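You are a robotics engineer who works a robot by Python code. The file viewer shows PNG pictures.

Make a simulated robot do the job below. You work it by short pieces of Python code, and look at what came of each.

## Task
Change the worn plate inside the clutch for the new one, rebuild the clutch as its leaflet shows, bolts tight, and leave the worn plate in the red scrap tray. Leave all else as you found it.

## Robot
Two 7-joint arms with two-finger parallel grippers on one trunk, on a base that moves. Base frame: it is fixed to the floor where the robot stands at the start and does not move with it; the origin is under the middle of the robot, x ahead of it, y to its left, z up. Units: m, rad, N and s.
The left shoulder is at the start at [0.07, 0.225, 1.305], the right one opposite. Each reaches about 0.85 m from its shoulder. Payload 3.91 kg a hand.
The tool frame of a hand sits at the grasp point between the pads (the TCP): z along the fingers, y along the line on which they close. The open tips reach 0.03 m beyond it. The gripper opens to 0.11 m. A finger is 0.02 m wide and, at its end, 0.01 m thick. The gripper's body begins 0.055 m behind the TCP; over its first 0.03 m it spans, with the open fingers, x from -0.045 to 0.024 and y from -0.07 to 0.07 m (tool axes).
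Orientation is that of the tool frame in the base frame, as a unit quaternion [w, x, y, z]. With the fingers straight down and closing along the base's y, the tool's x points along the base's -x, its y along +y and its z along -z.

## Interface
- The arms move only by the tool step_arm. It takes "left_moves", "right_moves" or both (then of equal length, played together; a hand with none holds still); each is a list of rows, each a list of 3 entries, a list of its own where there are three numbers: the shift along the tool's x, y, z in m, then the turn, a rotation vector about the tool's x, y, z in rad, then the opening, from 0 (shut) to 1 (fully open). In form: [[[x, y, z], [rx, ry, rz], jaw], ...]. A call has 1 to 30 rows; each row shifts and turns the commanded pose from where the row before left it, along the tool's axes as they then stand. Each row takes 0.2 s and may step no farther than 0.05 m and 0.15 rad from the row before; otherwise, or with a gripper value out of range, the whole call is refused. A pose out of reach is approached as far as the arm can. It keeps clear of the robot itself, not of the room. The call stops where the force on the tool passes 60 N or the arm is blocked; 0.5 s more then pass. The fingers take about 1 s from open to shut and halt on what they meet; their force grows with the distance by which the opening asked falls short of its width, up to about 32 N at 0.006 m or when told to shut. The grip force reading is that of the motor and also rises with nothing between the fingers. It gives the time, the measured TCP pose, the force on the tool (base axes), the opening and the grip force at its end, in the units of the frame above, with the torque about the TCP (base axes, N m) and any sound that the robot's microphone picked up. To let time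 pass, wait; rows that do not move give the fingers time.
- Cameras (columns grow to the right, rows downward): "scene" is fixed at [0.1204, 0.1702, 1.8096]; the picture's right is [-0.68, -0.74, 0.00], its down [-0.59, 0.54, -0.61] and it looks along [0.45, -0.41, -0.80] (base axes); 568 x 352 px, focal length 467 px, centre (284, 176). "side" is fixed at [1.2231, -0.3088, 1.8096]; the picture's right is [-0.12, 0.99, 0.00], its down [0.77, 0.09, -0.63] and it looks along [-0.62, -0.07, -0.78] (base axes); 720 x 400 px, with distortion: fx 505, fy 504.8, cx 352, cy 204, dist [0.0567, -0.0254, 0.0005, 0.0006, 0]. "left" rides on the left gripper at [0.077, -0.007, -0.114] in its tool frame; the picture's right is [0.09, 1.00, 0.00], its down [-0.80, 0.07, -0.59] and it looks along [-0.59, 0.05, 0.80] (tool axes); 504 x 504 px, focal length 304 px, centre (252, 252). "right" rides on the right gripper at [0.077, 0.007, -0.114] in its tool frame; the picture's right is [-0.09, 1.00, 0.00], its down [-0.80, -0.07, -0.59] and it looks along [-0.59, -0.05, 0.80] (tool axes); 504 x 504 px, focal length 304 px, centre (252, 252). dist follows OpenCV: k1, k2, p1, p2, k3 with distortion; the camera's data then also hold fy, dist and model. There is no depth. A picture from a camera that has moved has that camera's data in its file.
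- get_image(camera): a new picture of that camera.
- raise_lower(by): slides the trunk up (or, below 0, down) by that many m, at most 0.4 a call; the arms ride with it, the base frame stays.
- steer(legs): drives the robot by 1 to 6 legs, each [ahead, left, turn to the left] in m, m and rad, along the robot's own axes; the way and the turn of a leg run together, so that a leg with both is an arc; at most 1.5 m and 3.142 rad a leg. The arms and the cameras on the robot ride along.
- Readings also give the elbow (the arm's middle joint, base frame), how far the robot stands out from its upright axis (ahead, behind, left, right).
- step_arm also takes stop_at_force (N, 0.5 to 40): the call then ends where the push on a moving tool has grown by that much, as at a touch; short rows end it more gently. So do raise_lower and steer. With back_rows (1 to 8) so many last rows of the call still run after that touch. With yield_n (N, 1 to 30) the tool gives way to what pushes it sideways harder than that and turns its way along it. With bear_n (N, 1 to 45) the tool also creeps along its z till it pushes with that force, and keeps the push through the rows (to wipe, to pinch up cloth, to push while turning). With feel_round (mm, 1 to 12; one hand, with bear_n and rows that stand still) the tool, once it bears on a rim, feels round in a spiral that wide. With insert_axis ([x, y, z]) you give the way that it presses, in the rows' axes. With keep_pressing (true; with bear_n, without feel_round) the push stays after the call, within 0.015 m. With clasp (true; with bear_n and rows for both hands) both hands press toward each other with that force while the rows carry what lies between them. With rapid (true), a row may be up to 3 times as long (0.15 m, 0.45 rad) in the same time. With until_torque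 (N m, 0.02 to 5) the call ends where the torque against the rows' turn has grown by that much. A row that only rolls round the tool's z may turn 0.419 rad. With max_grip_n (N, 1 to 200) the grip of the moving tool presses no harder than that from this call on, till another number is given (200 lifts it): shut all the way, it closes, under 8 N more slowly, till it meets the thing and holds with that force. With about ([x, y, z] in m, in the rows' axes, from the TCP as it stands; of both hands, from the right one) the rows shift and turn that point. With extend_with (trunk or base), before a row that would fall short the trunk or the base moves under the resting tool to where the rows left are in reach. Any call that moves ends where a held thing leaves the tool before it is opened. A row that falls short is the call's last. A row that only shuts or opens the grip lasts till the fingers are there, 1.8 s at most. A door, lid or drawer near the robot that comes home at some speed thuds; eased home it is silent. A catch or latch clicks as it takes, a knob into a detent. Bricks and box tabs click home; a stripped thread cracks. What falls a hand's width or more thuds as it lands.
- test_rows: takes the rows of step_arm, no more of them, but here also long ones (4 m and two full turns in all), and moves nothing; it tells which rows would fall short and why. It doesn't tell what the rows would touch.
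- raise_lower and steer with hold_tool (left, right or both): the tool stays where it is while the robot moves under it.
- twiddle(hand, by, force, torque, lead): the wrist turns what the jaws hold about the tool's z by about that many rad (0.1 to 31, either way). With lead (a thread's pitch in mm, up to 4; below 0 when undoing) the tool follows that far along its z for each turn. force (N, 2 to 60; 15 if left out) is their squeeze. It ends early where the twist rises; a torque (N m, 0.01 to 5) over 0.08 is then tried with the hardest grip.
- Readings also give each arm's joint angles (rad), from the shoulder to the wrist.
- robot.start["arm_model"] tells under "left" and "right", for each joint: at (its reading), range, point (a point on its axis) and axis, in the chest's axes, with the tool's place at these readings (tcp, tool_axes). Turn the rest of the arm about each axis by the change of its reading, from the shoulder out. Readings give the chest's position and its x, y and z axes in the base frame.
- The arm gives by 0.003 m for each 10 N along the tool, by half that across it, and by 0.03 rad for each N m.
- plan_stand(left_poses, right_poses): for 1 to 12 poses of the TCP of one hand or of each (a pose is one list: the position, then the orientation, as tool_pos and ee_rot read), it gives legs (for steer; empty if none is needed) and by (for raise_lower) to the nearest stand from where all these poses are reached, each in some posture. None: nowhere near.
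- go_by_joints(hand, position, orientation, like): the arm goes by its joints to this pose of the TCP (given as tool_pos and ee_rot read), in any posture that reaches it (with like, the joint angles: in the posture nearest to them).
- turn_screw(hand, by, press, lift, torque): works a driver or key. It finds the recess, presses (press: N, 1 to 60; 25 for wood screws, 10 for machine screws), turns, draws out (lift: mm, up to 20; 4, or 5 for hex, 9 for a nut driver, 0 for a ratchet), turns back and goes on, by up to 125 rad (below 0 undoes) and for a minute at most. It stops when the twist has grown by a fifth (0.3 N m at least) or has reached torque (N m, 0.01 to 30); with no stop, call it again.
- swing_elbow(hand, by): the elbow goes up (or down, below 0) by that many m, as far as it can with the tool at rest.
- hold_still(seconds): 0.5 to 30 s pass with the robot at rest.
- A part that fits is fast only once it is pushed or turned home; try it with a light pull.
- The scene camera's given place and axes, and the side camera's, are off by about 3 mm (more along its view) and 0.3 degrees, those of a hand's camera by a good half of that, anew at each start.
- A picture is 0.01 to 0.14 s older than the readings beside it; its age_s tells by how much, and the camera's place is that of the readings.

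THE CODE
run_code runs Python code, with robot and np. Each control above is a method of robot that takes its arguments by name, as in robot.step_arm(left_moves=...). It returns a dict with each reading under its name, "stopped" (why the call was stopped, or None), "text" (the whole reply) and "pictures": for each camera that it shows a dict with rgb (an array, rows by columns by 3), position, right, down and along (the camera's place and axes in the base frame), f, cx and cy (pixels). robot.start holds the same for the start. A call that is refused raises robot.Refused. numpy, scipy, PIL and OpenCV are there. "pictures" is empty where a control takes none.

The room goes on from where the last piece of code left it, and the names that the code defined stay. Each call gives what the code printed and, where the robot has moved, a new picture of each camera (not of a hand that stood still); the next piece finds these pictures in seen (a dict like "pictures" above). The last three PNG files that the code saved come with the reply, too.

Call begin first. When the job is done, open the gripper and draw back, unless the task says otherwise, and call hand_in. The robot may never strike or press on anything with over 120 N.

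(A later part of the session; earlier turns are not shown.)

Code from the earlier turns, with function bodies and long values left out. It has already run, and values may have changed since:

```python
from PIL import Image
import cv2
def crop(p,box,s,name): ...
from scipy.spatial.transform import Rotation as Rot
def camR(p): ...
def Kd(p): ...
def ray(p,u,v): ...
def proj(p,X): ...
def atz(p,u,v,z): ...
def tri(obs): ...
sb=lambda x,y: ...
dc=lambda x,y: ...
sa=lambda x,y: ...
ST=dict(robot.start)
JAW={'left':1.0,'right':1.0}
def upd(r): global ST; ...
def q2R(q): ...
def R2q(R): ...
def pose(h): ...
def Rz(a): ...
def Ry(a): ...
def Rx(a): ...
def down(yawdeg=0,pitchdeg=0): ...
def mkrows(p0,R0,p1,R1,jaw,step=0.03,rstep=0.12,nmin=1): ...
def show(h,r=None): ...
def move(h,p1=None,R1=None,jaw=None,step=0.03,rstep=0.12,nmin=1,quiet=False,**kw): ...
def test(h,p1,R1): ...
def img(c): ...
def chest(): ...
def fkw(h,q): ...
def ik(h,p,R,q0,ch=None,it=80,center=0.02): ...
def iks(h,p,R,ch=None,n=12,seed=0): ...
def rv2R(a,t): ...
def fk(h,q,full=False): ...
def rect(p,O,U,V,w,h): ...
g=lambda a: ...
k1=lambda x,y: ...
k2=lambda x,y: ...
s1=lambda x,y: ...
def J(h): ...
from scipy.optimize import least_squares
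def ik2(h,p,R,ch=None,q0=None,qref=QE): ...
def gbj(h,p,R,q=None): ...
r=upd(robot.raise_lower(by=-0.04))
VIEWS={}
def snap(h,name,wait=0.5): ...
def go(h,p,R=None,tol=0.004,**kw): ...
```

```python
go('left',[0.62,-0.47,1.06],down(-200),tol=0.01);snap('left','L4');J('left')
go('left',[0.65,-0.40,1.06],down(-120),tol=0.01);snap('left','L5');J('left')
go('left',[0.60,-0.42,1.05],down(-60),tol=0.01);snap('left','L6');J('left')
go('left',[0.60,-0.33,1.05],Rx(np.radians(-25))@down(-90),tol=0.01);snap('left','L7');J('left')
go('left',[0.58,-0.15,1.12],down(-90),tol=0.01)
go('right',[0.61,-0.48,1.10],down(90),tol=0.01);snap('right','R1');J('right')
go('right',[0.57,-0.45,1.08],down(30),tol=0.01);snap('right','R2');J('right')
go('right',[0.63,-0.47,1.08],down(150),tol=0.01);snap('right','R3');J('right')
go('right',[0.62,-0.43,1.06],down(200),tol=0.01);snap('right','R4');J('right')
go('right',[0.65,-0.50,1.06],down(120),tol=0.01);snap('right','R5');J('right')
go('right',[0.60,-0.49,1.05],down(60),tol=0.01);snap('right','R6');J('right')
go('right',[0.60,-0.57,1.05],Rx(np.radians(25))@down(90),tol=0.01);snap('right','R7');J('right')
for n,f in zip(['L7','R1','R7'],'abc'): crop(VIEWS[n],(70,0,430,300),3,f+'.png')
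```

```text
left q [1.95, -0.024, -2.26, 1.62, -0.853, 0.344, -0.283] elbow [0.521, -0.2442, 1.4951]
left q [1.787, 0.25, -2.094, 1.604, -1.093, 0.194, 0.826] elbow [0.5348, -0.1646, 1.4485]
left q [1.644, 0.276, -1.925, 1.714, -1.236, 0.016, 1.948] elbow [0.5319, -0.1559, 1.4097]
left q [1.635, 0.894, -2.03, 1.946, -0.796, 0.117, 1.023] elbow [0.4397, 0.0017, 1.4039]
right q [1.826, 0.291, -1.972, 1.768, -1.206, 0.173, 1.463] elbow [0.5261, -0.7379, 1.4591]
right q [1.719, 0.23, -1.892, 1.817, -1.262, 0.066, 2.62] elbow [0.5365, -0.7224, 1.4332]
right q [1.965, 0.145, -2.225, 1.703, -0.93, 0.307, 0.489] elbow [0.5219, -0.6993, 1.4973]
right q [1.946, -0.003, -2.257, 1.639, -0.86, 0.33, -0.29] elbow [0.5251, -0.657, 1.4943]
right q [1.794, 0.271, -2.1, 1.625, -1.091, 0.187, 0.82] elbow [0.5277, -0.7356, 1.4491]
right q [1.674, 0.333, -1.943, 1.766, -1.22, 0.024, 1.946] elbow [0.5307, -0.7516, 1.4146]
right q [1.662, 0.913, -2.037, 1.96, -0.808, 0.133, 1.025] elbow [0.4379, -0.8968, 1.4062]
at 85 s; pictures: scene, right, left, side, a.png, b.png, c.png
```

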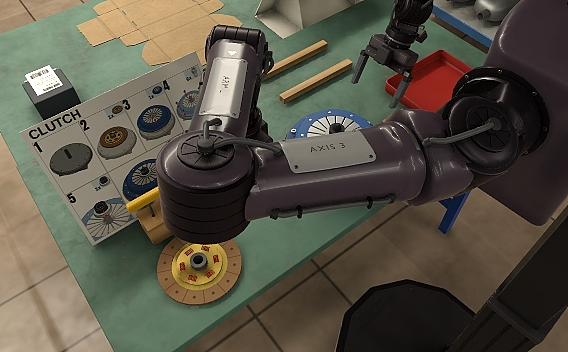

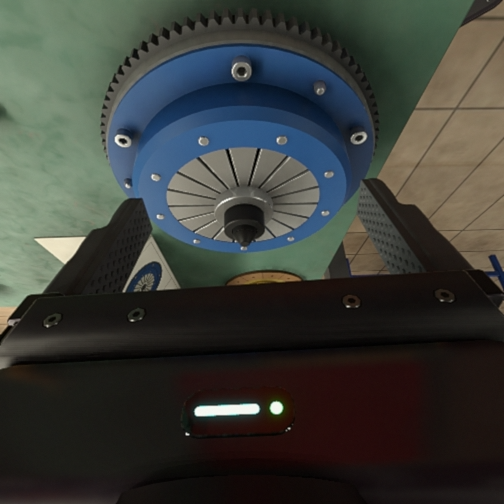

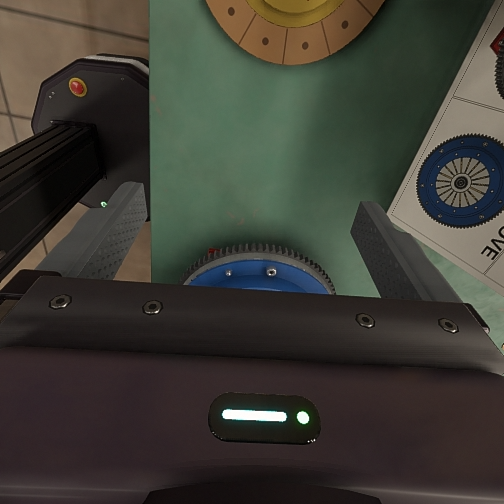

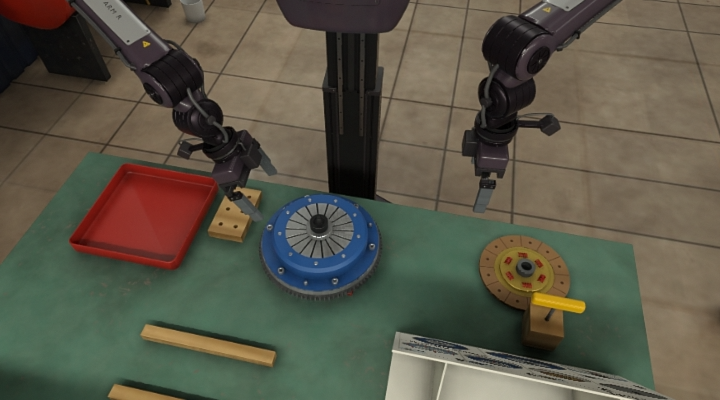

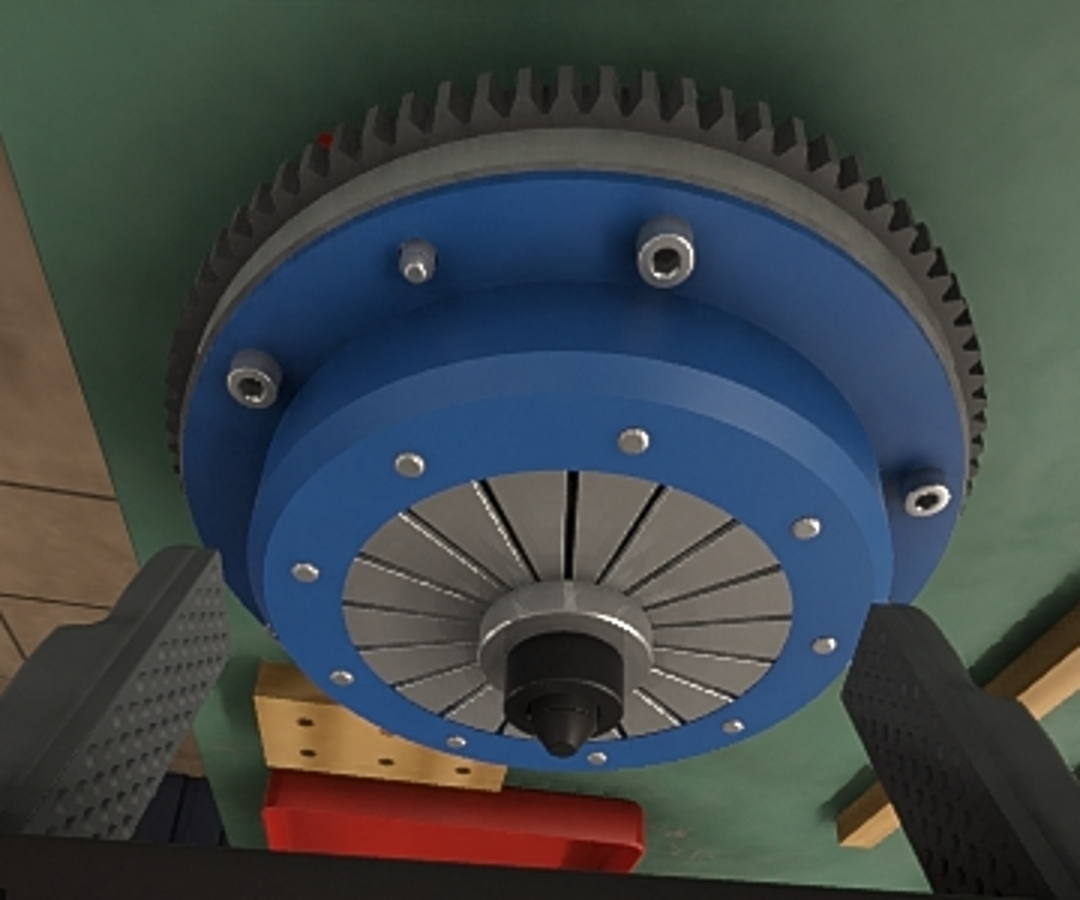

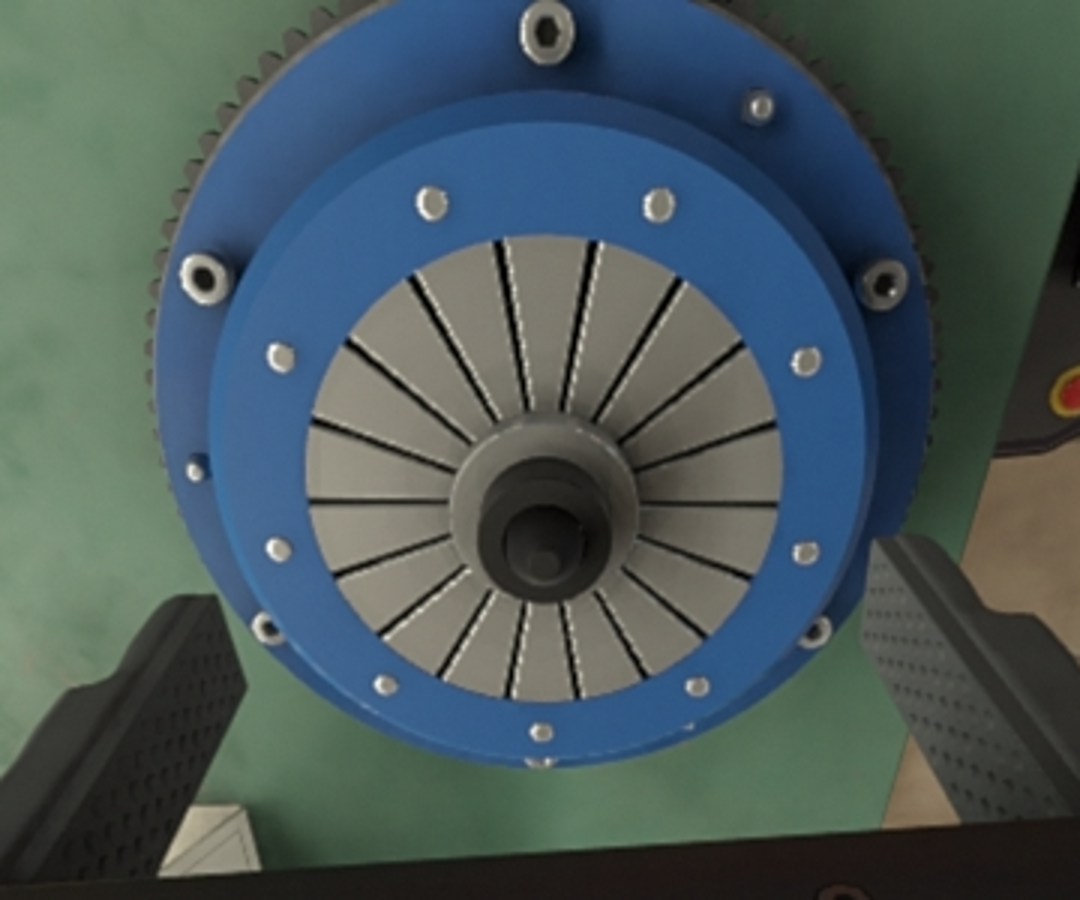

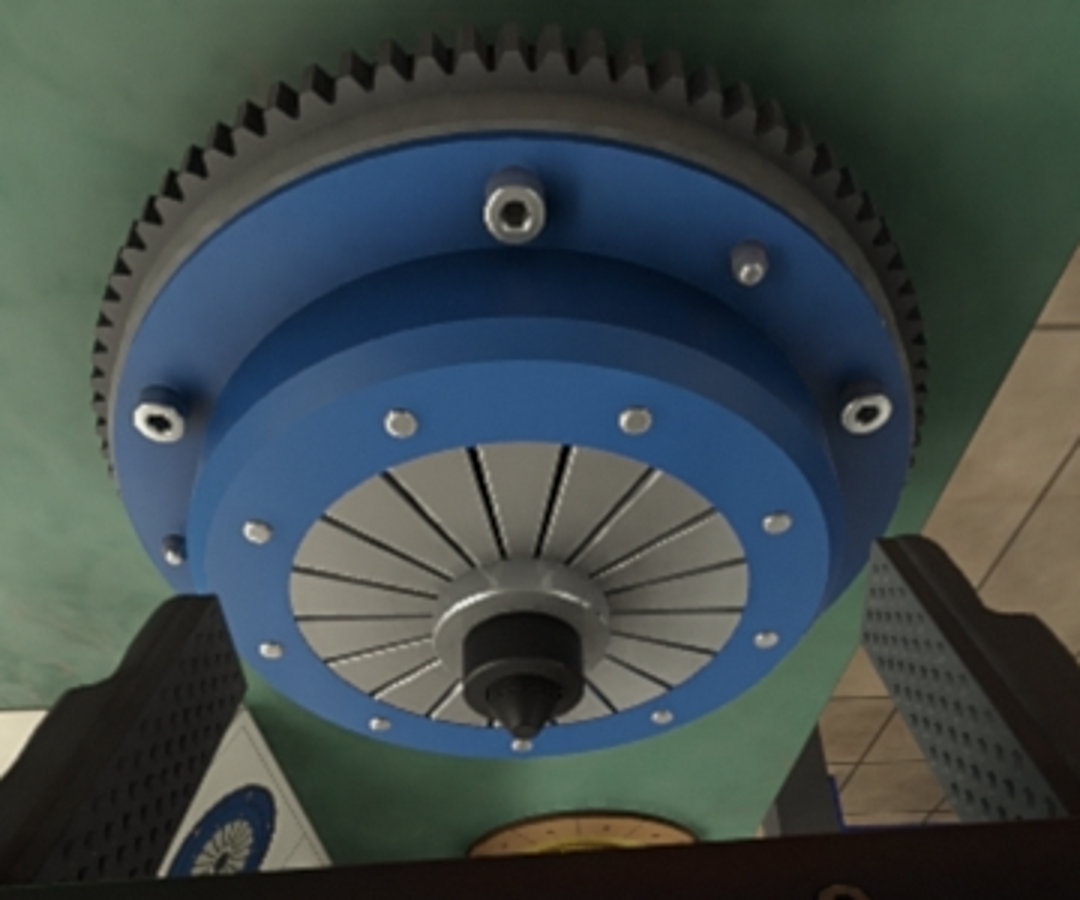

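```python
a7=lambda n,x,y:(VIEWS[n],70+x/3-1/3,y/3-1/3); a35=lambda n,x,y:(VIEWS[n],70+x/3.5-.357,y/3.5-.357)
Xr,e=tri([a35('L1',707,243),a7('L7',633,441),a35('L2',1007,529),a35('L3',394,360)]);print(Xr,e)
Xs,e=tri([a35('L1',634,675),a35('L2',700,707),a35('L3',670,660),a7('R1',541,564),a7('R7',524,733),a7('L7',563,749)]);print(Xs,e)
Xb,e=tri([a35('L1',731,75),a7('L7',666,259),a35('L2',1094,461),a35('L3',309,247)]);print(Xb,e)
def blob(p,uv,rad,kind='nonblue'):
    u,v=uv
    if not(rad+1<u<503-rad-1 and rad+1<v<275): return None
    x0,y0=int(round(u))-rad,int(round(v))-rad
    w=p['rgb'][y0:y0+2*rad+1,x0:x0+2*rad+1].astype(float)
    s=w[...,0]  # red channel: low on blue paint
    edge=np.r_[s[0],s[-1],s[:,0],s[:,-1]];bg=np.median(edge)
    m=np.clip((s-bg-10)/40,0,1)
    n,lab=cv2.connectedComponents((m>0.3).astype('u1'))
    l=lab[rad,rad]
    if l==0: return None
    k=cv2.dilate((lab==l).astype('u1'),np.ones((3,3),'u1'))>0
    if (lab==l)[0].any() or (lab==l)[-1].any() or (lab==l)[:,0].any() or (lab==l)[:,-1].any(): return None
    m=m*k;yy,xx=np.mgrid[:2*rad+1,:2*rad+1]
    return np.array([x0+(m*xx).sum()/m.sum(),y0+(m*yy).sum()/m.sum()])
def ring(c,r,ph,n,z): 
    a=ph+np.arange(n)*2*np.pi/n; return np.c_[c[0]+r*np.cos(a),c[1]+r*np.sin(a),np.full(n,z)]
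d=Xr-Xs;RV=ring(Xs,np.hypot(*d[:2]),np.arctan2(d[1],d[0]),9,Xr[2])
def corr(p,dl):
    q=dict(p);C=camR(p).T
    q['position']=p['position']+C@dl[:3];C2=C@Rot.from_rotvec(dl[3:]).as_matrix()
    q['right'],q['down'],q['along']=C2.T;return q
OBS=[]
for n,p in VIEWS.items():
    for i,uv in enumerate(proj(p,RV)):
        b=blob(p,uv,10)
        if b is not None: OBS.append((n,i,b))
print(len(OBS))
def res(x):
    R_=ring(x[:2],x[2],x[3],9,x[4]);dl={'left':x[5:11],'right':x[11:17]}
    cp={n:proj(corr(p,dl[p['h']]),R_) for n,p in VIEWS.items()}
    return np.r_[np.concatenate([cp[n][i]-b for n,i,b in OBS]),x[5:17]/np.array([.002]*3+[.003]*3+[.002]*3+[.003]*3)*0.3]
x0=np.r_[Xs[:2],np.hypot(*d[:2]),np.arctan2(d[1],d[0]),Xr[2],np.zeros(12)]
o=least_squares(res,x0,loss='soft_l1',f_scale=0.5,x_scale=0.001);xb=o.x;print(xb[:5],np.degrees(xb[3]),'\n',xb[5:11]*1000,'\n',xb[11:]*1000)
rr=res(xb)[:-12].reshape(-1,2);print('rms',np.sqrt((rr**2).mean()))
for n in VIEWS: 
    k=[j for j,ob in enumerate(OBS) if ob[0]==n];print(n,len(k),rr[k].mean(0),rr[k].std(0))
```

```text
[ 0.6204 -0.3677  0.9425] [0.001, 0.0007, 0.0003, 0.0015]
[ 0.6128 -0.4521  0.9846] [0.0023, 0.0003, 0.0007, 0.0022, 0.001, 0.0013]
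[ 0.6237 -0.3375  0.9157] [0.0012, 0.0007, 0.0005, 0.0015]
110
[ 0.6131 -0.4516  0.0846  1.4747  0.9441] 84.4925290904615 
 [ 0.2732  0.2683 -1.5376 -3.094   2.1215 -3.5948] 
 [-1.1937  1.3068 -0.1304 -1.5356  7.3267  2.9534]
rms 0.914399134250749
L1 9 [ 1.7644 -0.1505] [0.1341 0.2153]
L2 9 [-0.6575 -0.0831] [0.2788 0.107 ]
L3 9 [-0.3452  0.5313] [0.1196 0.1559]
L4 7 [-1.9067 -2.1809] [0.3334 0.4418]
L5 6 [ 1.5282 -0.1331] [0.3837 0.2821]
L6 6 [-0.1076  1.6564] [0.1879 0.3989]
L7 9 [ 0.5983 -0.0129] [0.4706 0.1359]
R1 9 [ 0.5514 -0.0303] [0.1416 0.1043]
R2 9 [-0.1051 -0.7738] [0.1818 0.1709]
R3 9 [0.1681 0.0973] [0.1753 0.2758]
R4 5 [-0.8285  1.4678] [0.3186 0.291 ]
R5 6 [-1.2006  1.1496] [0.23   0.2872]
R6 8 [ 0.2084 -0.2751] [0.4562 0.2221]
R7 9 [0.0545 0.043 ] [0.2913 0.1726]
at 85 s; pictures: none, as the robot has not moved
```

```python
DL={'left':xb[5:11],'right':xb[11:17]};CC=xb[:2].copy();RV=ring(xb[:2],xb[2],xb[3],9,xb[4])
def pnp(p,X,uv,sig=(0.001,0.004)):
    X=np.array(X);uv=np.array(uv)
    f=lambda d:np.r_[(proj(corr(p,d),X)-uv).ravel()/0.25,d[:3]/sig[0],d[3:]/sig[1]]
    d=least_squares(f,np.zeros(6),x_scale=0.001,loss='soft_l1',f_scale=2).x
    return corr(p,d),d
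CV={}
for n,p in VIEWS.items():
    k=[ob for ob in OBS if ob[0]==n]
    CV[n],d=pnp(corr(p,DL[p['h']]),[RV[ob[1]] for ob in k],[ob[2] for ob in k])
    print(n,p['tp'],p['tR'][:,2],d*1000,(p['position']-p['tp'])@p['tR'])
c7=lambda n,x,y:(CV[n],70+x/3-1/3,y/3-1/3); c35=lambda n,x,y:(CV[n],70+x/3.5-.357,y/3.5-.357)
def pol(X): d=X[:2]-CC; return 'r %.4f a %.2f z %.4f'%(np.hypot(*d),np.degrees(np.arctan2(d[1],d[0])),X[2])
for nm,ob in [('shaft',[c35('L1',634,675),c35('L2',700,707),c35('L3',670,660),c7('R1',541,564),c7('R7',524,733),c7('L7',563,749)]),
 ('b84',[c35('L1',731,75),c7('L7',666,259),c35('L2',1094,461),c35('L3',309,247)]),
 ('b144',[c35('L1',280,269),c7('L7',253,387),c35('L2',797,120),c35('L3',303,677)]),
 ('b24',[c35('L1',1045,429),c7('L7',926,500),c35('L3',769,52)]),
 ('b264',[c7('R1',547,32),c7('R7',515,213),c35('L2',337,715)]),
 ('b204',[c7('R1',884,285),c7('R7',866,414),c35('L2',348,306)]),
 ('b324',[c7('R1',204,279),c7('R7',158,422),c35('L3',1077,413)]),
 ('d114',[c35('L1',467,101),c7('L7',418,270),c35('L2',1006,250),c35('L3',248,471)]),
 ('d234',[c7('R1',760,106),c7('R7',748,271),c35('L2',286,517)]),
 ('d354',[c7('R1',195,472),c7('R7',173,556),c35('L3',987,191),c35('L1',1014,638)])]:
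    X,e=tri(ob);print(nm,X,pol(X),e)
```

```text
L1 [ 0.6094 -0.4211  1.1003] [ 0.  0. -1.] [ 0.6315 -0.2276 -0.5407 -0.8087  3.2349  0.475 ] [ 0.0771 -0.007  -0.1133]
L2 [ 0.5706 -0.4502  1.1008] [-0.0023  0.0068 -1.    ] [-0.3668  0.5733 -0.669   1.4232 -0.7376 -0.895 ] [ 0.0764 -0.0057 -0.1124]
L3 [ 0.6294 -0.4302  1.0986] [ 0.001  -0.0039 -1.    ] [-0.1684  0.0201  0.2094 -1.2254 -0.7481  0.9102] [ 0.079  -0.0078 -0.1153]
L4 [ 0.6213 -0.469   1.0611] [-0.0023 -0.0016 -1.    ] [-1.0151 -0.926  -0.1638  2.7089 -1.8833  0.0966] [ 0.0764 -0.0061 -0.1148]
L5 [ 0.6497 -0.3996  1.0601] [-0.0007 -0.0027 -1.    ] [ 0.7121  0.0993 -1.2094 -0.3255  1.9696  0.9756] [ 0.0772 -0.0077 -0.1115]
L6 [ 0.6004 -0.4218  1.0497] [-0.0004  0.0072 -1.    ] [ 0.0552  0.7818  0.5496 -1.0703 -0.4417 -0.2727] [ 0.0796 -0.0064 -0.1132]
L7 [ 0.5993 -0.3276  1.0501] [ 0.0028 -0.4252 -0.9051] [ 0.8195 -0.4305  0.7191 -0.9657 -0.4663 -0.453 ] [ 0.0783 -0.0074 -0.1141]
R1 [ 0.6101 -0.4805  1.0985] [-0.0028 -0.0028 -1.    ] [ 0.2362 -0.4113  0.158  -1.0444  1.1973 -1.0514] [ 0.076   0.0062 -0.1147]
R2 [ 0.5701 -0.4494  1.0792] [ 0.001  -0.0039 -1.    ] [ 0.4372 -0.1398 -0.0876  1.7326 -1.7033 -0.5941] [ 0.0758  0.007  -0.1152]
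R3 [ 0.6309 -0.471   1.0792] [ 0.001   0.0039 -1.    ] [ 0.4683 -0.1496 -0.7588 -1.5918 -0.7259 -1.5529] [ 0.0762  0.0056 -0.1149]
R4 [ 0.6206 -0.429   1.0615] [-0.002  -0.0003 -1.    ] [-0.242   0.6607  0.489  -2.424  -1.1009 -3.4573] [ 0.077   0.0073 -0.1144]
R5 [ 0.649  -0.5001  1.0592] [ 0. -0. -1.] [-0.0527  0.4007  0.3986 -1.632  -2.957  -2.6632] [ 0.0775  0.0068 -0.1148]
R6 [ 0.6    -0.4901  1.0499] [ 0.0027 -0.0007 -1.    ] [-0.0496 -0.7132  0.9778 -1.042   1.4177 -1.8109] [ 0.0762  0.0065 -0.1161]
R7 [ 0.5995 -0.5709  1.0516] [ 0.0048  0.4239 -0.9057] [ 0.2635 -1.1295  0.7056 -3.3981 -0.5872 -1.288 ] [ 0.077   0.0061 -0.1143]
shaft [ 0.6131 -0.4518  0.9863] r 0.0001 a -93.52 z 0.9863 [0.0005, 0.0002, 0.0002, 0.0006, 0.0003, 0.0003]
b84 [ 0.6241 -0.3374  0.9169] r 0.1148 a 84.50 z 0.9169 [0.0001, 0.0001, 0.0003, 0.0002]
b144 [ 0.5196 -0.3848  0.9176] r 0.1149 a 144.42 z 0.9176 [0.0002, 0.0002, 0.0002, 0.0002]
b24 [ 0.7174 -0.4041  0.9173] r 0.1146 a 24.48 z 0.9173 [0.0003, 0.0004, 0.0001]
b264 [ 0.6017 -0.5659  0.9175] r 0.1148 a -95.68 z 0.9175 [0.0002, 0.0002, 0.0002]
b204 [ 0.5082 -0.4992  0.9176] r 0.1151 a -155.61 z 0.9176 [0.0002, 0.0001, 0.0001]
b324 [ 0.7063 -0.5182  0.917 ] r 0.1146 a -35.52 z 0.9170 [0.0004, 0.0002, 0.0006]
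d114 [ 0.5656 -0.347   0.9157] r 0.1149 a 114.43 z 0.9157 [0.0006, 0.0004, 0.0003, 0.0007]
d234 [ 0.546  -0.5451  0.9148] r 0.1151 a -125.66 z 0.9148 [0.0003, 0.0008, 0.0008]
d354 [ 0.7273 -0.4628  0.9156] r 0.1148 a -5.57 z 0.9156 [0.0004, 0.0005, 0.0004, 0.0005]
at 85 s; pictures: none, as the robot has not moved
```

```python
def fitcirc(pts,r0,z0,c=None):
    c=CC if c is None else c
    def f(x):
        return [np.hypot(*(atz(*o,x[1])[:2]-c))-x[0] for o in pts]
    o=least_squares(f,[r0,z0],x_scale=0.001);return o.x,np.abs(o.fun).max()
print('drum top flat edge',fitcirc([c7('L7',570,394),c7('R7',520,360),c7('R1',545,122),c35('L1',640,171),c35('L2',705,213),c35('L3',670,147),c35('L1',267,520),c35('L2',332,570)],.095,.94))
print('drum shoulder',fitcirc([c7('L7',575,351),c7('R7',520,317),c7('R1',545,92),c35('L1',640,132),c35('L2',705,175),c35('L3',670,109),c35('L1',251,520),c35('L3',1054,500),c35('L3',277,500),c7('L7',892,570)],.1,.935))
print('drum foot (r=.1)',[pol(atz(*o,z)) for o in [c7('L7',575,282),c7('R7',520,248)] for z in (0.905,0.909)])
print('flange edge',fitcirc([c7('L7',580,176),c7('R7',520,137),c35('L2',715,46),c35('L1',190,440),c35('L1',1083,440),c35('L3',213,420),c35('L3',1114,420)],.13,.908))
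print('collar top',fitcirc([c7('L7',565,677),c7('L7',505,705),c7('L7',623,705),c35('L1',558,645),c35('L1',712,645),c35('L1',635,720),c35('L2',699,746),c7('R7',523,655),c7('R1',544,604)],.016,.975))
print('ring top',fitcirc([c7('L7',567,611),c7('L7',481,655),c7('L7',651,657),c35('L1',636,512),c35('L1',529,610),c35('L1',743,610),c7('R7',520,590),c35('L3',668,495)],.024,.955))
print('spring edge',fitcirc([c7('L7',572,470),c7('L7',343,603),c7('L7',792,610),c35('L1',638,298),c35('L1',634,830),c35('L1',362,570),c35('L1',909,570)],.068,.94))
print('block', [tri(o) for o in [[c35('L1',301,958),c7('L7',306,722),c35('L2',26,579)],[c35('L1',513,988),c35('L3',987,985)]]])
def overlay(p,curves,box,s,name,pts=()):
    im=np.array(Image.fromarray(p['rgb']).crop(box).resize((int((box[2]-box[0])*s),int((box[3]-box[1])*s)),Image.BICUBIC))
    for X in curves:
        uv=(np.atleast_2d(proj(p,X))-box[:2]+0.5)*s-0.5
        for u in uv: cv2.circle(im,(int(round(u[0])),int(round(u[1]))),1,(255,0,255),-1)
    for X in pts:
        u=(proj(p,X)-box[:2]+0.5)*s-0.5;cv2.drawMarker(im,(int(round(u[0])),int(round(u[1]))),(0,255,0),cv2.MARKER_CROSS,14,1)
    if name: Image.fromarray(im).save(name)
    return im
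```

```text
drum top flat edge (array([0.0964, 0.9433]), np.float64(0.00033222945097109713))
drum shoulder (array([0.1025, 0.9361]), np.float64(0.0007895145844226265))
drum foot (r=.1) ['r 0.0985 a 95.18 z 0.9050', 'r 0.1012 a 95.16 z 0.9090', 'r 0.0988 a -96.54 z 0.9050', 'r 0.1014 a -96.46 z 0.9090']
flange edge (array([0.1267, 0.9093]), np.float64(0.0003565872763520994))
collar top (array([0.0189, 0.9718]), np.float64(0.0007992133814494519))
ring top (array([0.0276, 0.9545]), np.float64(0.0003045420864370395))
spring edge (array([0.0722, 0.9432]), np.float64(0.0003337313766869632))
block [(array([ 0.5088, -0.6161,  0.906 ]), [0.0089, 0.0175, 0.0229]), (array([ 0.5845, -0.579 ,  0.9768]), [0.0128, 0.0128])]
at 85 s; pictures: none, as the robot has not moved
```

```python
CMD={h:pose(h) for h in('left','right')}
def anchor(h,p,R,q=None,verbose=False):
    if q is None: q=ik2(h,p,R,q0=np.array(ST[h+'_joint angles']))[0]
    r=upd(robot.go_by_joints(hand=h,position=[float(x) for x in p],orientation=R2q(R),like=[float(x) for x in q]))
    CMD[h]=(np.array(p,float),R.copy())
    e=np.linalg.norm(pose(h)[0]-p)
    if r['stopped'] or e>0.005 or verbose: show(h);J(h)
    if r['stopped'] or e>0.005: CMD[h]=pose(h); raise RuntimeError('anchor')
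def mv(h,p=None,R=None,jaw=None,d=None,step=0.03,rstep=0.12,nmin=1,ok=False,tol=0.005,**kw):
    p0,R0=CMD[h]
    if p is None: p=p0+(0 if d is None else np.array(d,float))
    p=np.array(p,float)
    if R is None: R=R0
    if jaw is not None: JAW[h]=jaw
    rows=mkrows(p0,R0,p,R,JAW[h],step,rstep,nmin)
    for i in range(0,len(rows),30):
        r=upd(robot.step_arm(**{h+'_moves':rows[i:i+30]},**kw))
        if r['stopped']: break
    P_,R_=pose(h);e=np.linalg.norm(P_-p);a=np.linalg.norm(Rot.from_matrix(R_.T@R).as_rotvec())
    if r['stopped'] or e>tol or a>0.035:
        CMD[h]=(P_,R if a<0.015 else R_)
        if not ok: show(h);J(h);raise RuntimeError('short %.4f %.3f %s'%(e,a,r['stopped']))
    else: CMD[h]=(p,R.copy())
    snd=[l for l in r['text'].split('\n') if 'sound' in l.lower() or 'heard' in l.lower()]
    if snd: print(snd)
    return r
def grip(h,w,n=1,**kw):
    return mv(h,jaw=float(np.clip(w/0.11,0,1)),nmin=n,**kw)
# nominal camera-in-tool pose, averaged over the views
TC={}
for h in('left','right'):
    vs=[p for p in VIEWS.values() if p['h']==h]
    TC[h]=(np.mean([(p['position']-p['tp'])@p['tR'] for p in vs],0),Rot.from_matrix([p['tR'].T@camR(p).T for p in vs]).mean().as_matrix())
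    print(h,TC[h][0],TC[h][1].T)
def camat(h,P_,R_,rgb=None):
    C=R_@TC[h][1]
    return corr(dict(position=P_+R_@TC[h][0],right=C[:,0],down=C[:,1],along=C[:,2],f=303.6,cx=252.,cy=252.,rgb=rgb,h=h),DL[h])
def toolof(c):
    h=c['h'];c0=camat(h,np.zeros(3),np.eye(3));R_=camR(c).T@camR(c0)
    return c['position']-R_@c0['position'],R_
def locate(h,name=None,wait=0.5,X=None):
    p=snap(h,name or 'tmp',wait);c=camat(h,*CMD[h],p['rgb']);X=RV if X is None else X
    ob=[(x,blob(c,uv,10)) for x,uv in zip(X,proj(c,X))];ob=[o for o in ob if o[1] is not None]
    if len(ob)>=2: c,d=pnp(c,[o[0] for o in ob],[o[1] for o in ob])
    P_,R_=toolof(c)
    print(h,'n',len(ob),'vis-cmd mm',(P_-CMD[h][0])*1e3,'mrad',Rot.from_matrix(R_@CMD[h][1].T).as_rotvec()*1e3,'read-cmd',(p['tp']-CMD[h][0])*1e3)
    return c
anchor('right',[CC[0],CC[1],1.07],down(90),verbose=True);c=locate('right')
mv('right',d=[0,-0.04,0]);c=locate('right')
mv('right',d=[0,0.04,0]);c=locate('right')
mv('right',d=[0,0,-0.03],jaw=0.06/0.11);c=locate('right')
```

```text
left [ 0.0777 -0.0069 -0.1135] [[ 0.0878  0.9961 -0.0006]
 [-0.8012  0.0702 -0.5943]
 [-0.5919  0.0526  0.8043]]
right [ 0.0765  0.0065 -0.1149] [[-0.0874  0.9962 -0.0004]
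 [-0.8008 -0.0705 -0.5947]
 [-0.5925 -0.0517  0.8039]]
right t 86.7 pos [ 0.6135 -0.4504  1.0696] z [-0.     -0.0057 -1.    ] yaw 89.9 F [-0.6, 0.4, 0.1] T [0.03, -0.01, -0.02] w 0.1101 g 0.1 stop None
right q [1.768, 0.178, -2.007, 1.665, -1.159, 0.152, 1.48] elbow [0.5357, -0.7057, 1.4462]
right n 9 vis-cmd mm [ 0.0916  0.5058 -0.7191] mrad [-0.0762 -0.8586 -0.3694] read-cmd [ 0.228   1.5484 -0.4   ]
right n 9 vis-cmd mm [-0.0303 -0.1393 -1.0391] mrad [-0.8512 -0.8726  0.3057] read-cmd [-0.772   0.3484 -0.9   ]
right n 9 vis-cmd mm [-0.1439  0.6558 -0.6348] mrad [ 0.6811 -0.7626 -0.51  ] read-cmd [-0.072   1.0484  0.8   ]
right n 5 vis-cmd mm [ 0.2407  0.7146 -0.6131] mrad [ 1.966  -1.8961  0.4161] read-cmd [ 0.728  -0.4516  0.4   ]
at 93 s; pictures: scene, right, side
```

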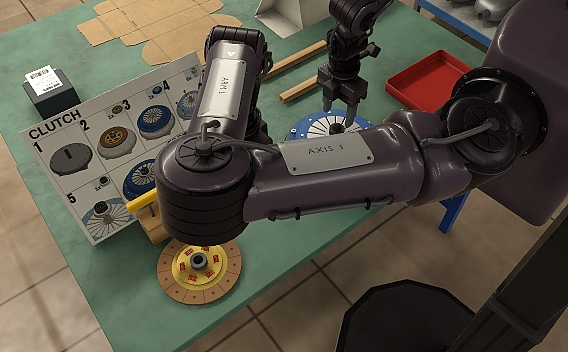

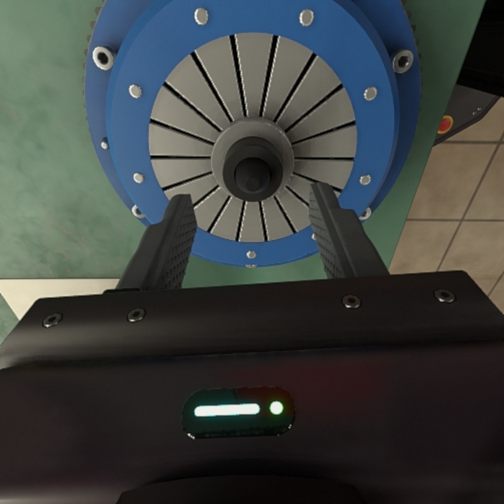

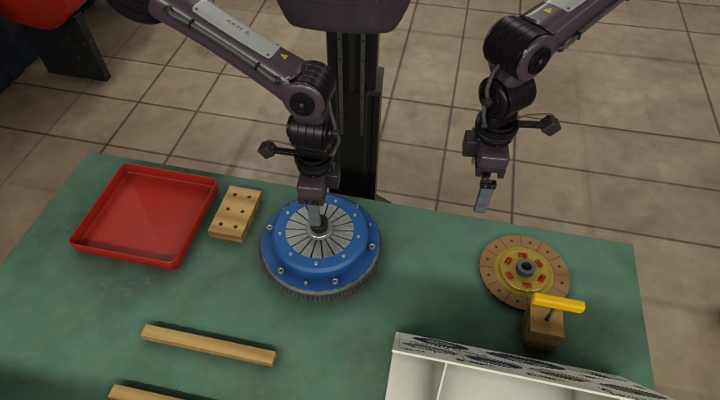

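```python
mv('right',[CC[0],CC[1]-0.0005,1.005])
r=mv('right',[CC[0],CC[1]-0.0005,0.9875],stop_at_force=6,ok=True);show('right')
c=locate('right')
P_,R_=toolof(c);w=ST['right_gripper_width']/2
overlay(c,[ring(CC,0.019,0,40,0.972),ring(CC,0.0276,0,40,0.9545)],(130,90,380,290),4,'a.png',[P_+R_@np.array([x,y,z]) for x in(-.01,.01) for y in(-w,w) for z in(0.03,0)]);
```

```text
right t 94.9 pos [ 0.613  -0.4521  0.9868] z [ 0.0028 -0.0028 -1.    ] yaw 89.9 F [0.0, -0.1, 0.3] T [-0.01, 0.01, -0.01] w 0.0595 g 0.1 stop None
right n 2 vis-cmd mm [ 0.2772  1.3167 -1.5502] mrad [ 0.5079 -1.8238  2.0817] read-cmd [ 0.328   0.3484 -0.5   ]
at 95 s; pictures: scene, right, side, a.png
```

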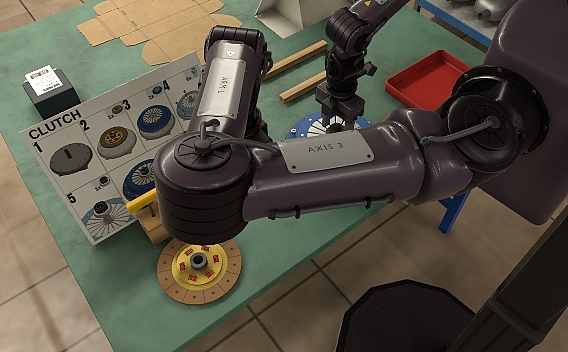

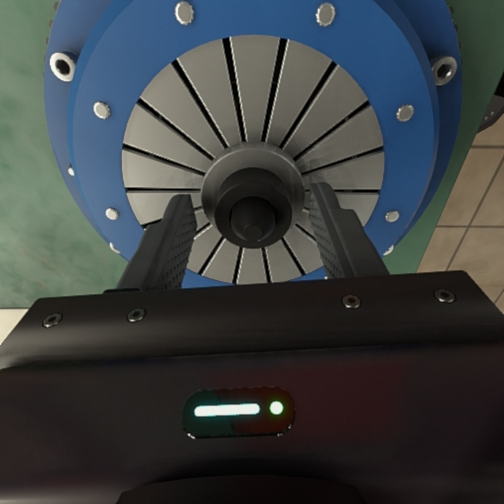

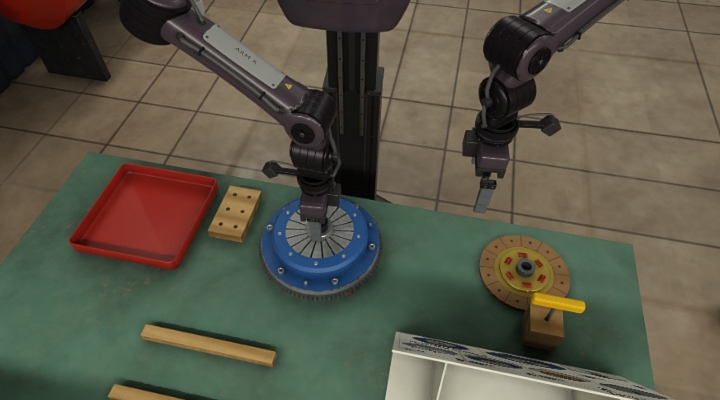

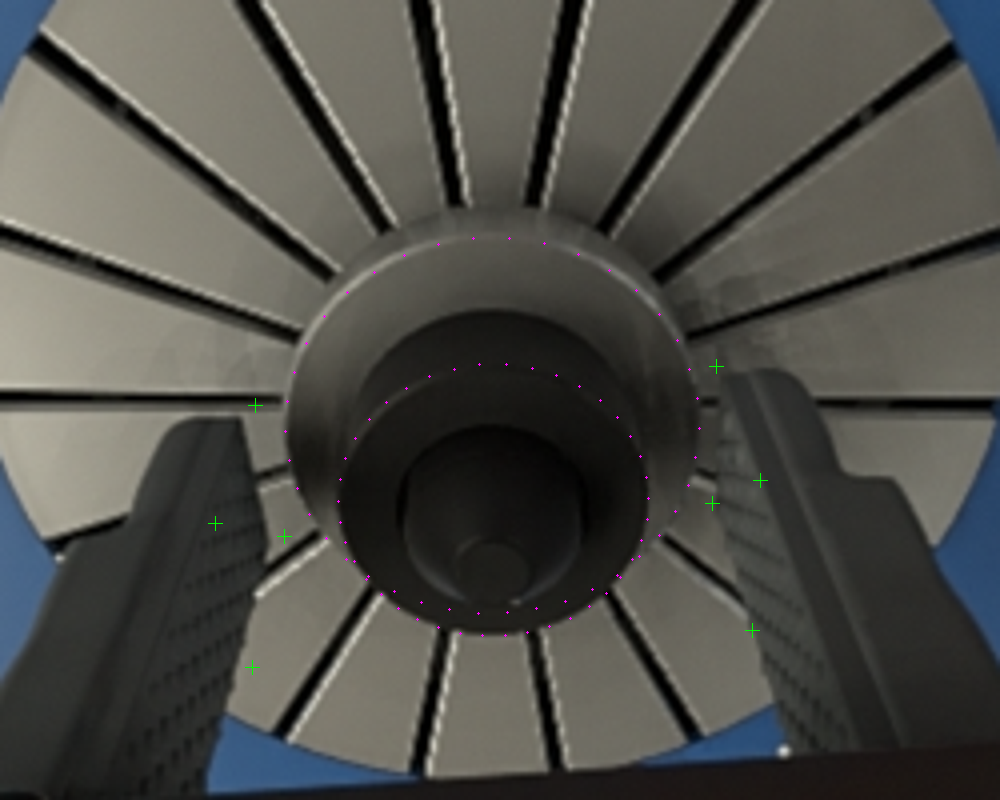

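```python
grip('right',0,max_grip_n=20);grip('right',0,n=3);show('right')
r=mv('right',d=[0,0,0.012],stop_at_force=12,ok=True);show('right')
if not r['stopped']:
    r=mv('right',d=[0,0,0.05],stop_at_force=12,ok=True);show('right')
print(robot.hold_still(seconds=1)['right_force'])
```

```text
right t 97.5 pos [ 0.6128 -0.4513  0.9878] z [-0.0014 -0.0042 -1.    ] yaw 89.9 F [-0.2, 0.1, 2.6] T [0.1, -0.07, -0.02] w 0.0374 g 18.1 stop None
right t 98.5 pos [ 0.6124 -0.4524  0.9976] z [-0.0014 -0.0014 -1.    ] yaw 90.0 F [-1.4, -0.8, -2.5] T [0.03, -0.07, 0.01] w 0.0374 g 18.6 stop None
right t 100.9 pos [ 0.6123 -0.4532  1.0491] z [ 0.  0. -1.] yaw 90.0 F [-0.8, 1.1, -1.6] T [-0.02, -0.01, -0.02] w 0.0374 g 18.3 stop None
[0.1, 0.1, -1.4]
at 102 s; pictures: scene, right, side
```

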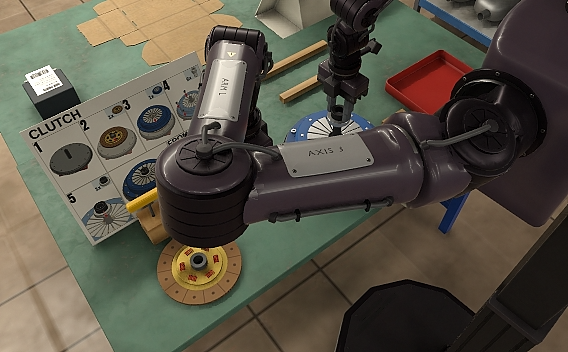

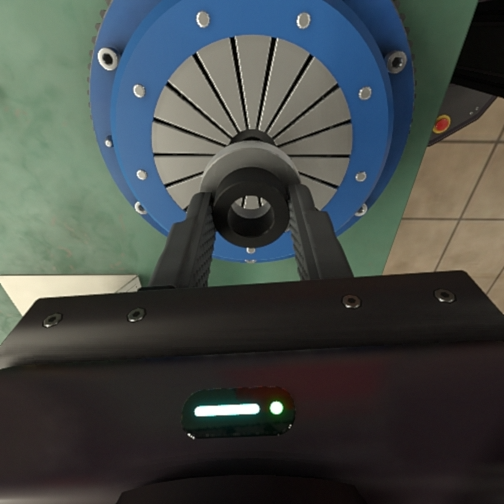

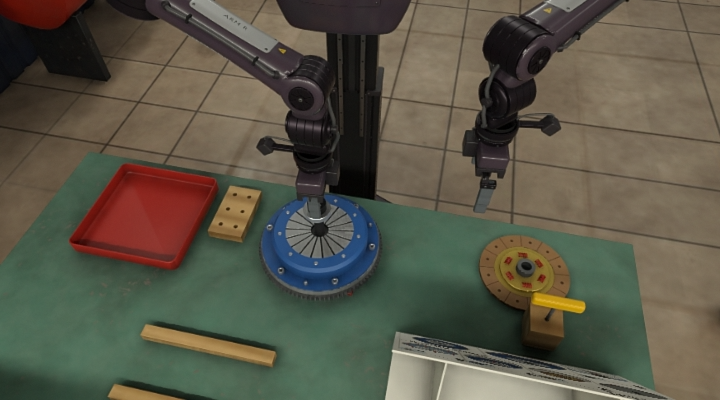

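```python
PARK=np.array([0.68,-0.68])
mv('right',[*PARK,1.05]);mv('right',[*PARK,0.915])
r=mv('right',[*PARK,0.885],stop_at_force=3,step=0.002,ok=True);show('right')
ZPARK=pose('right')[0][2]
```

```text
right t 108.7 pos [ 0.6799 -0.6794  0.8957] z [ 0.  0. -1.] yaw 89.8 F [-0.2, 0.2, -1.4] T [0.01, 0.02, -0.02] w 0.0374 g 17.8 stop stopped in row 13 (right hand): the force on the tool changed by as much as was asked; the commanded pose now lies on the row's line, as far along as the tool got
at 109 s; pictures: scene, right, side
```

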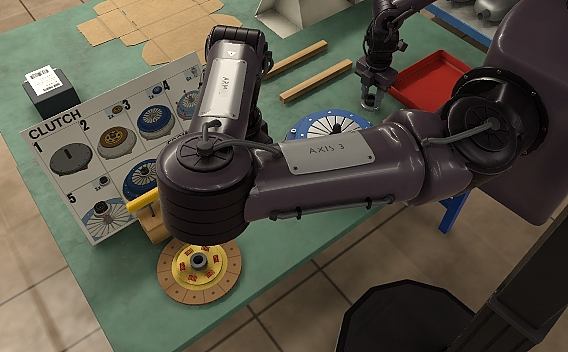

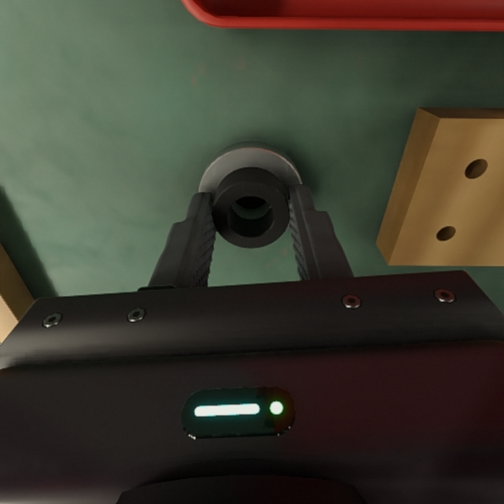

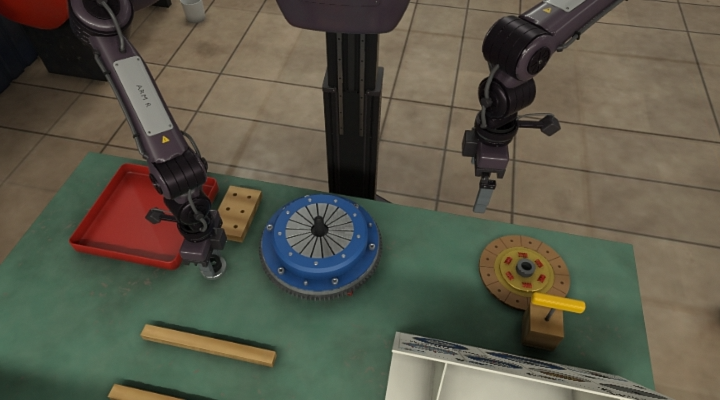

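```python
def mv(h,p=None,R=None,jaw=None,d=None,step=0.03,rstep=0.12,nmin=1,ok=False,tol=0.005,**kw):
    p0,R0=CMD[h]
    if p is None: p=p0+(0 if d is None else np.array(d,float))
    p=np.array(p,float)
    if R is None: R=R0
    if jaw is not None: JAW[h]=jaw
    rows=mkrows(p0,R0,p,R,JAW[h],step,rstep,nmin)
    for i in range(0,len(rows),30):
        r=upd(robot.step_arm(**{h+'_moves':rows[i:i+30]},**kw))
        if r['stopped']: break
    P_,R_=pose(h);e=np.linalg.norm(P_-p);a=np.linalg.norm(Rot.from_matrix(R_.T@R).as_rotvec())
    if r['stopped'] or e>tol or a>0.035:
        if r['stopped'] and "row's line" in r['stopped'] and np.linalg.norm(p-p0)>1e-6 and np.allclose(R,R0):
            u=(p-p0)/np.linalg.norm(p-p0);CMD[h]=(p0+u*((P_-p0)@u),R)
        else: CMD[h]=(P_,R if a<0.015 else R_)
        if not ok: show(h);J(h);raise RuntimeError('short %.4f %.3f %s'%(e,a,r['stopped']))
    else: CMD[h]=(p,R.copy())
    known=('time','left_','right_','trunk','robot x','stands','chest','stopped')
    snd=[l for l in r['text'].split('\n') if l and not l.startswith(known)]
    if snd: print('  >>',snd)
    return r
def show(h,r=None):
    p,R=pose(h)
    print(h,'t',ST['time'],p,'z',np.round(R[:2,2],3),'yaw %.1f'%np.degrees(np.arctan2(-R[1,0],-R[0,0])),'F',ST[h+'_force'],'T',ST[h+'_ft_torque'],'w',ST[h+'_gripper_width'],'g',ST[h+'_finger_force'],'stop',(ST['stopped'] or '')[:70])
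CMD['right']=(np.array([*PARK,0.8957]),down(90))
mv('right',d=[0,0,-0.001],nmin=2);show('right')
grip('right',0.065);mv('right',d=[0,0,0.1])
anchor('right',[0.53,-0.67,0.97],down(90));grip('right',0.11);B1=camat('right',*CMD['right'],snap('right','B1')['rgb'])
mv('right',[0.53,-0.67,0.97],down(160));B2=camat('right',*CMD['right'],snap('right','B2')['rgb'])
mv('right',[0.53,-0.67,0.97],down(30));B3=camat('right',*CMD['right'],snap('right','B3')['rgb'])
for n,f in zip([B1,B2,B3],'abc'): crop(n,(100,30,400,280),3,f+'.png')
```

```text
>> ["right joints allow a turn about the tool's z of: [2.618, -4.014]"]
right t 109.3 [ 0.6802 -0.6794  0.8957] z [-0.001 -0.001] yaw 89.8 F [-0.9, 0.6, 1.8] T [-0.07, 0.08, -0.04] w 0.0374 g 18.3 stop 
  >> ["right joints allow a turn about the tool's z of: [2.618, -4.014]"]
  >> ["right joints allow a turn about the tool's z of: [2.269, -4.014]"]
  >> ["right joints allow a turn about the tool's z of: [2.094, -4.189]"]
  >> ["right joints allow a turn about the tool's z of: [3.316, -2.967]"]
  >> ["right joints allow a turn about the tool's z of: [1.047, -5.236]"]
at 122 s; pictures: scene, right, side, a.png, b.png, c.png
```

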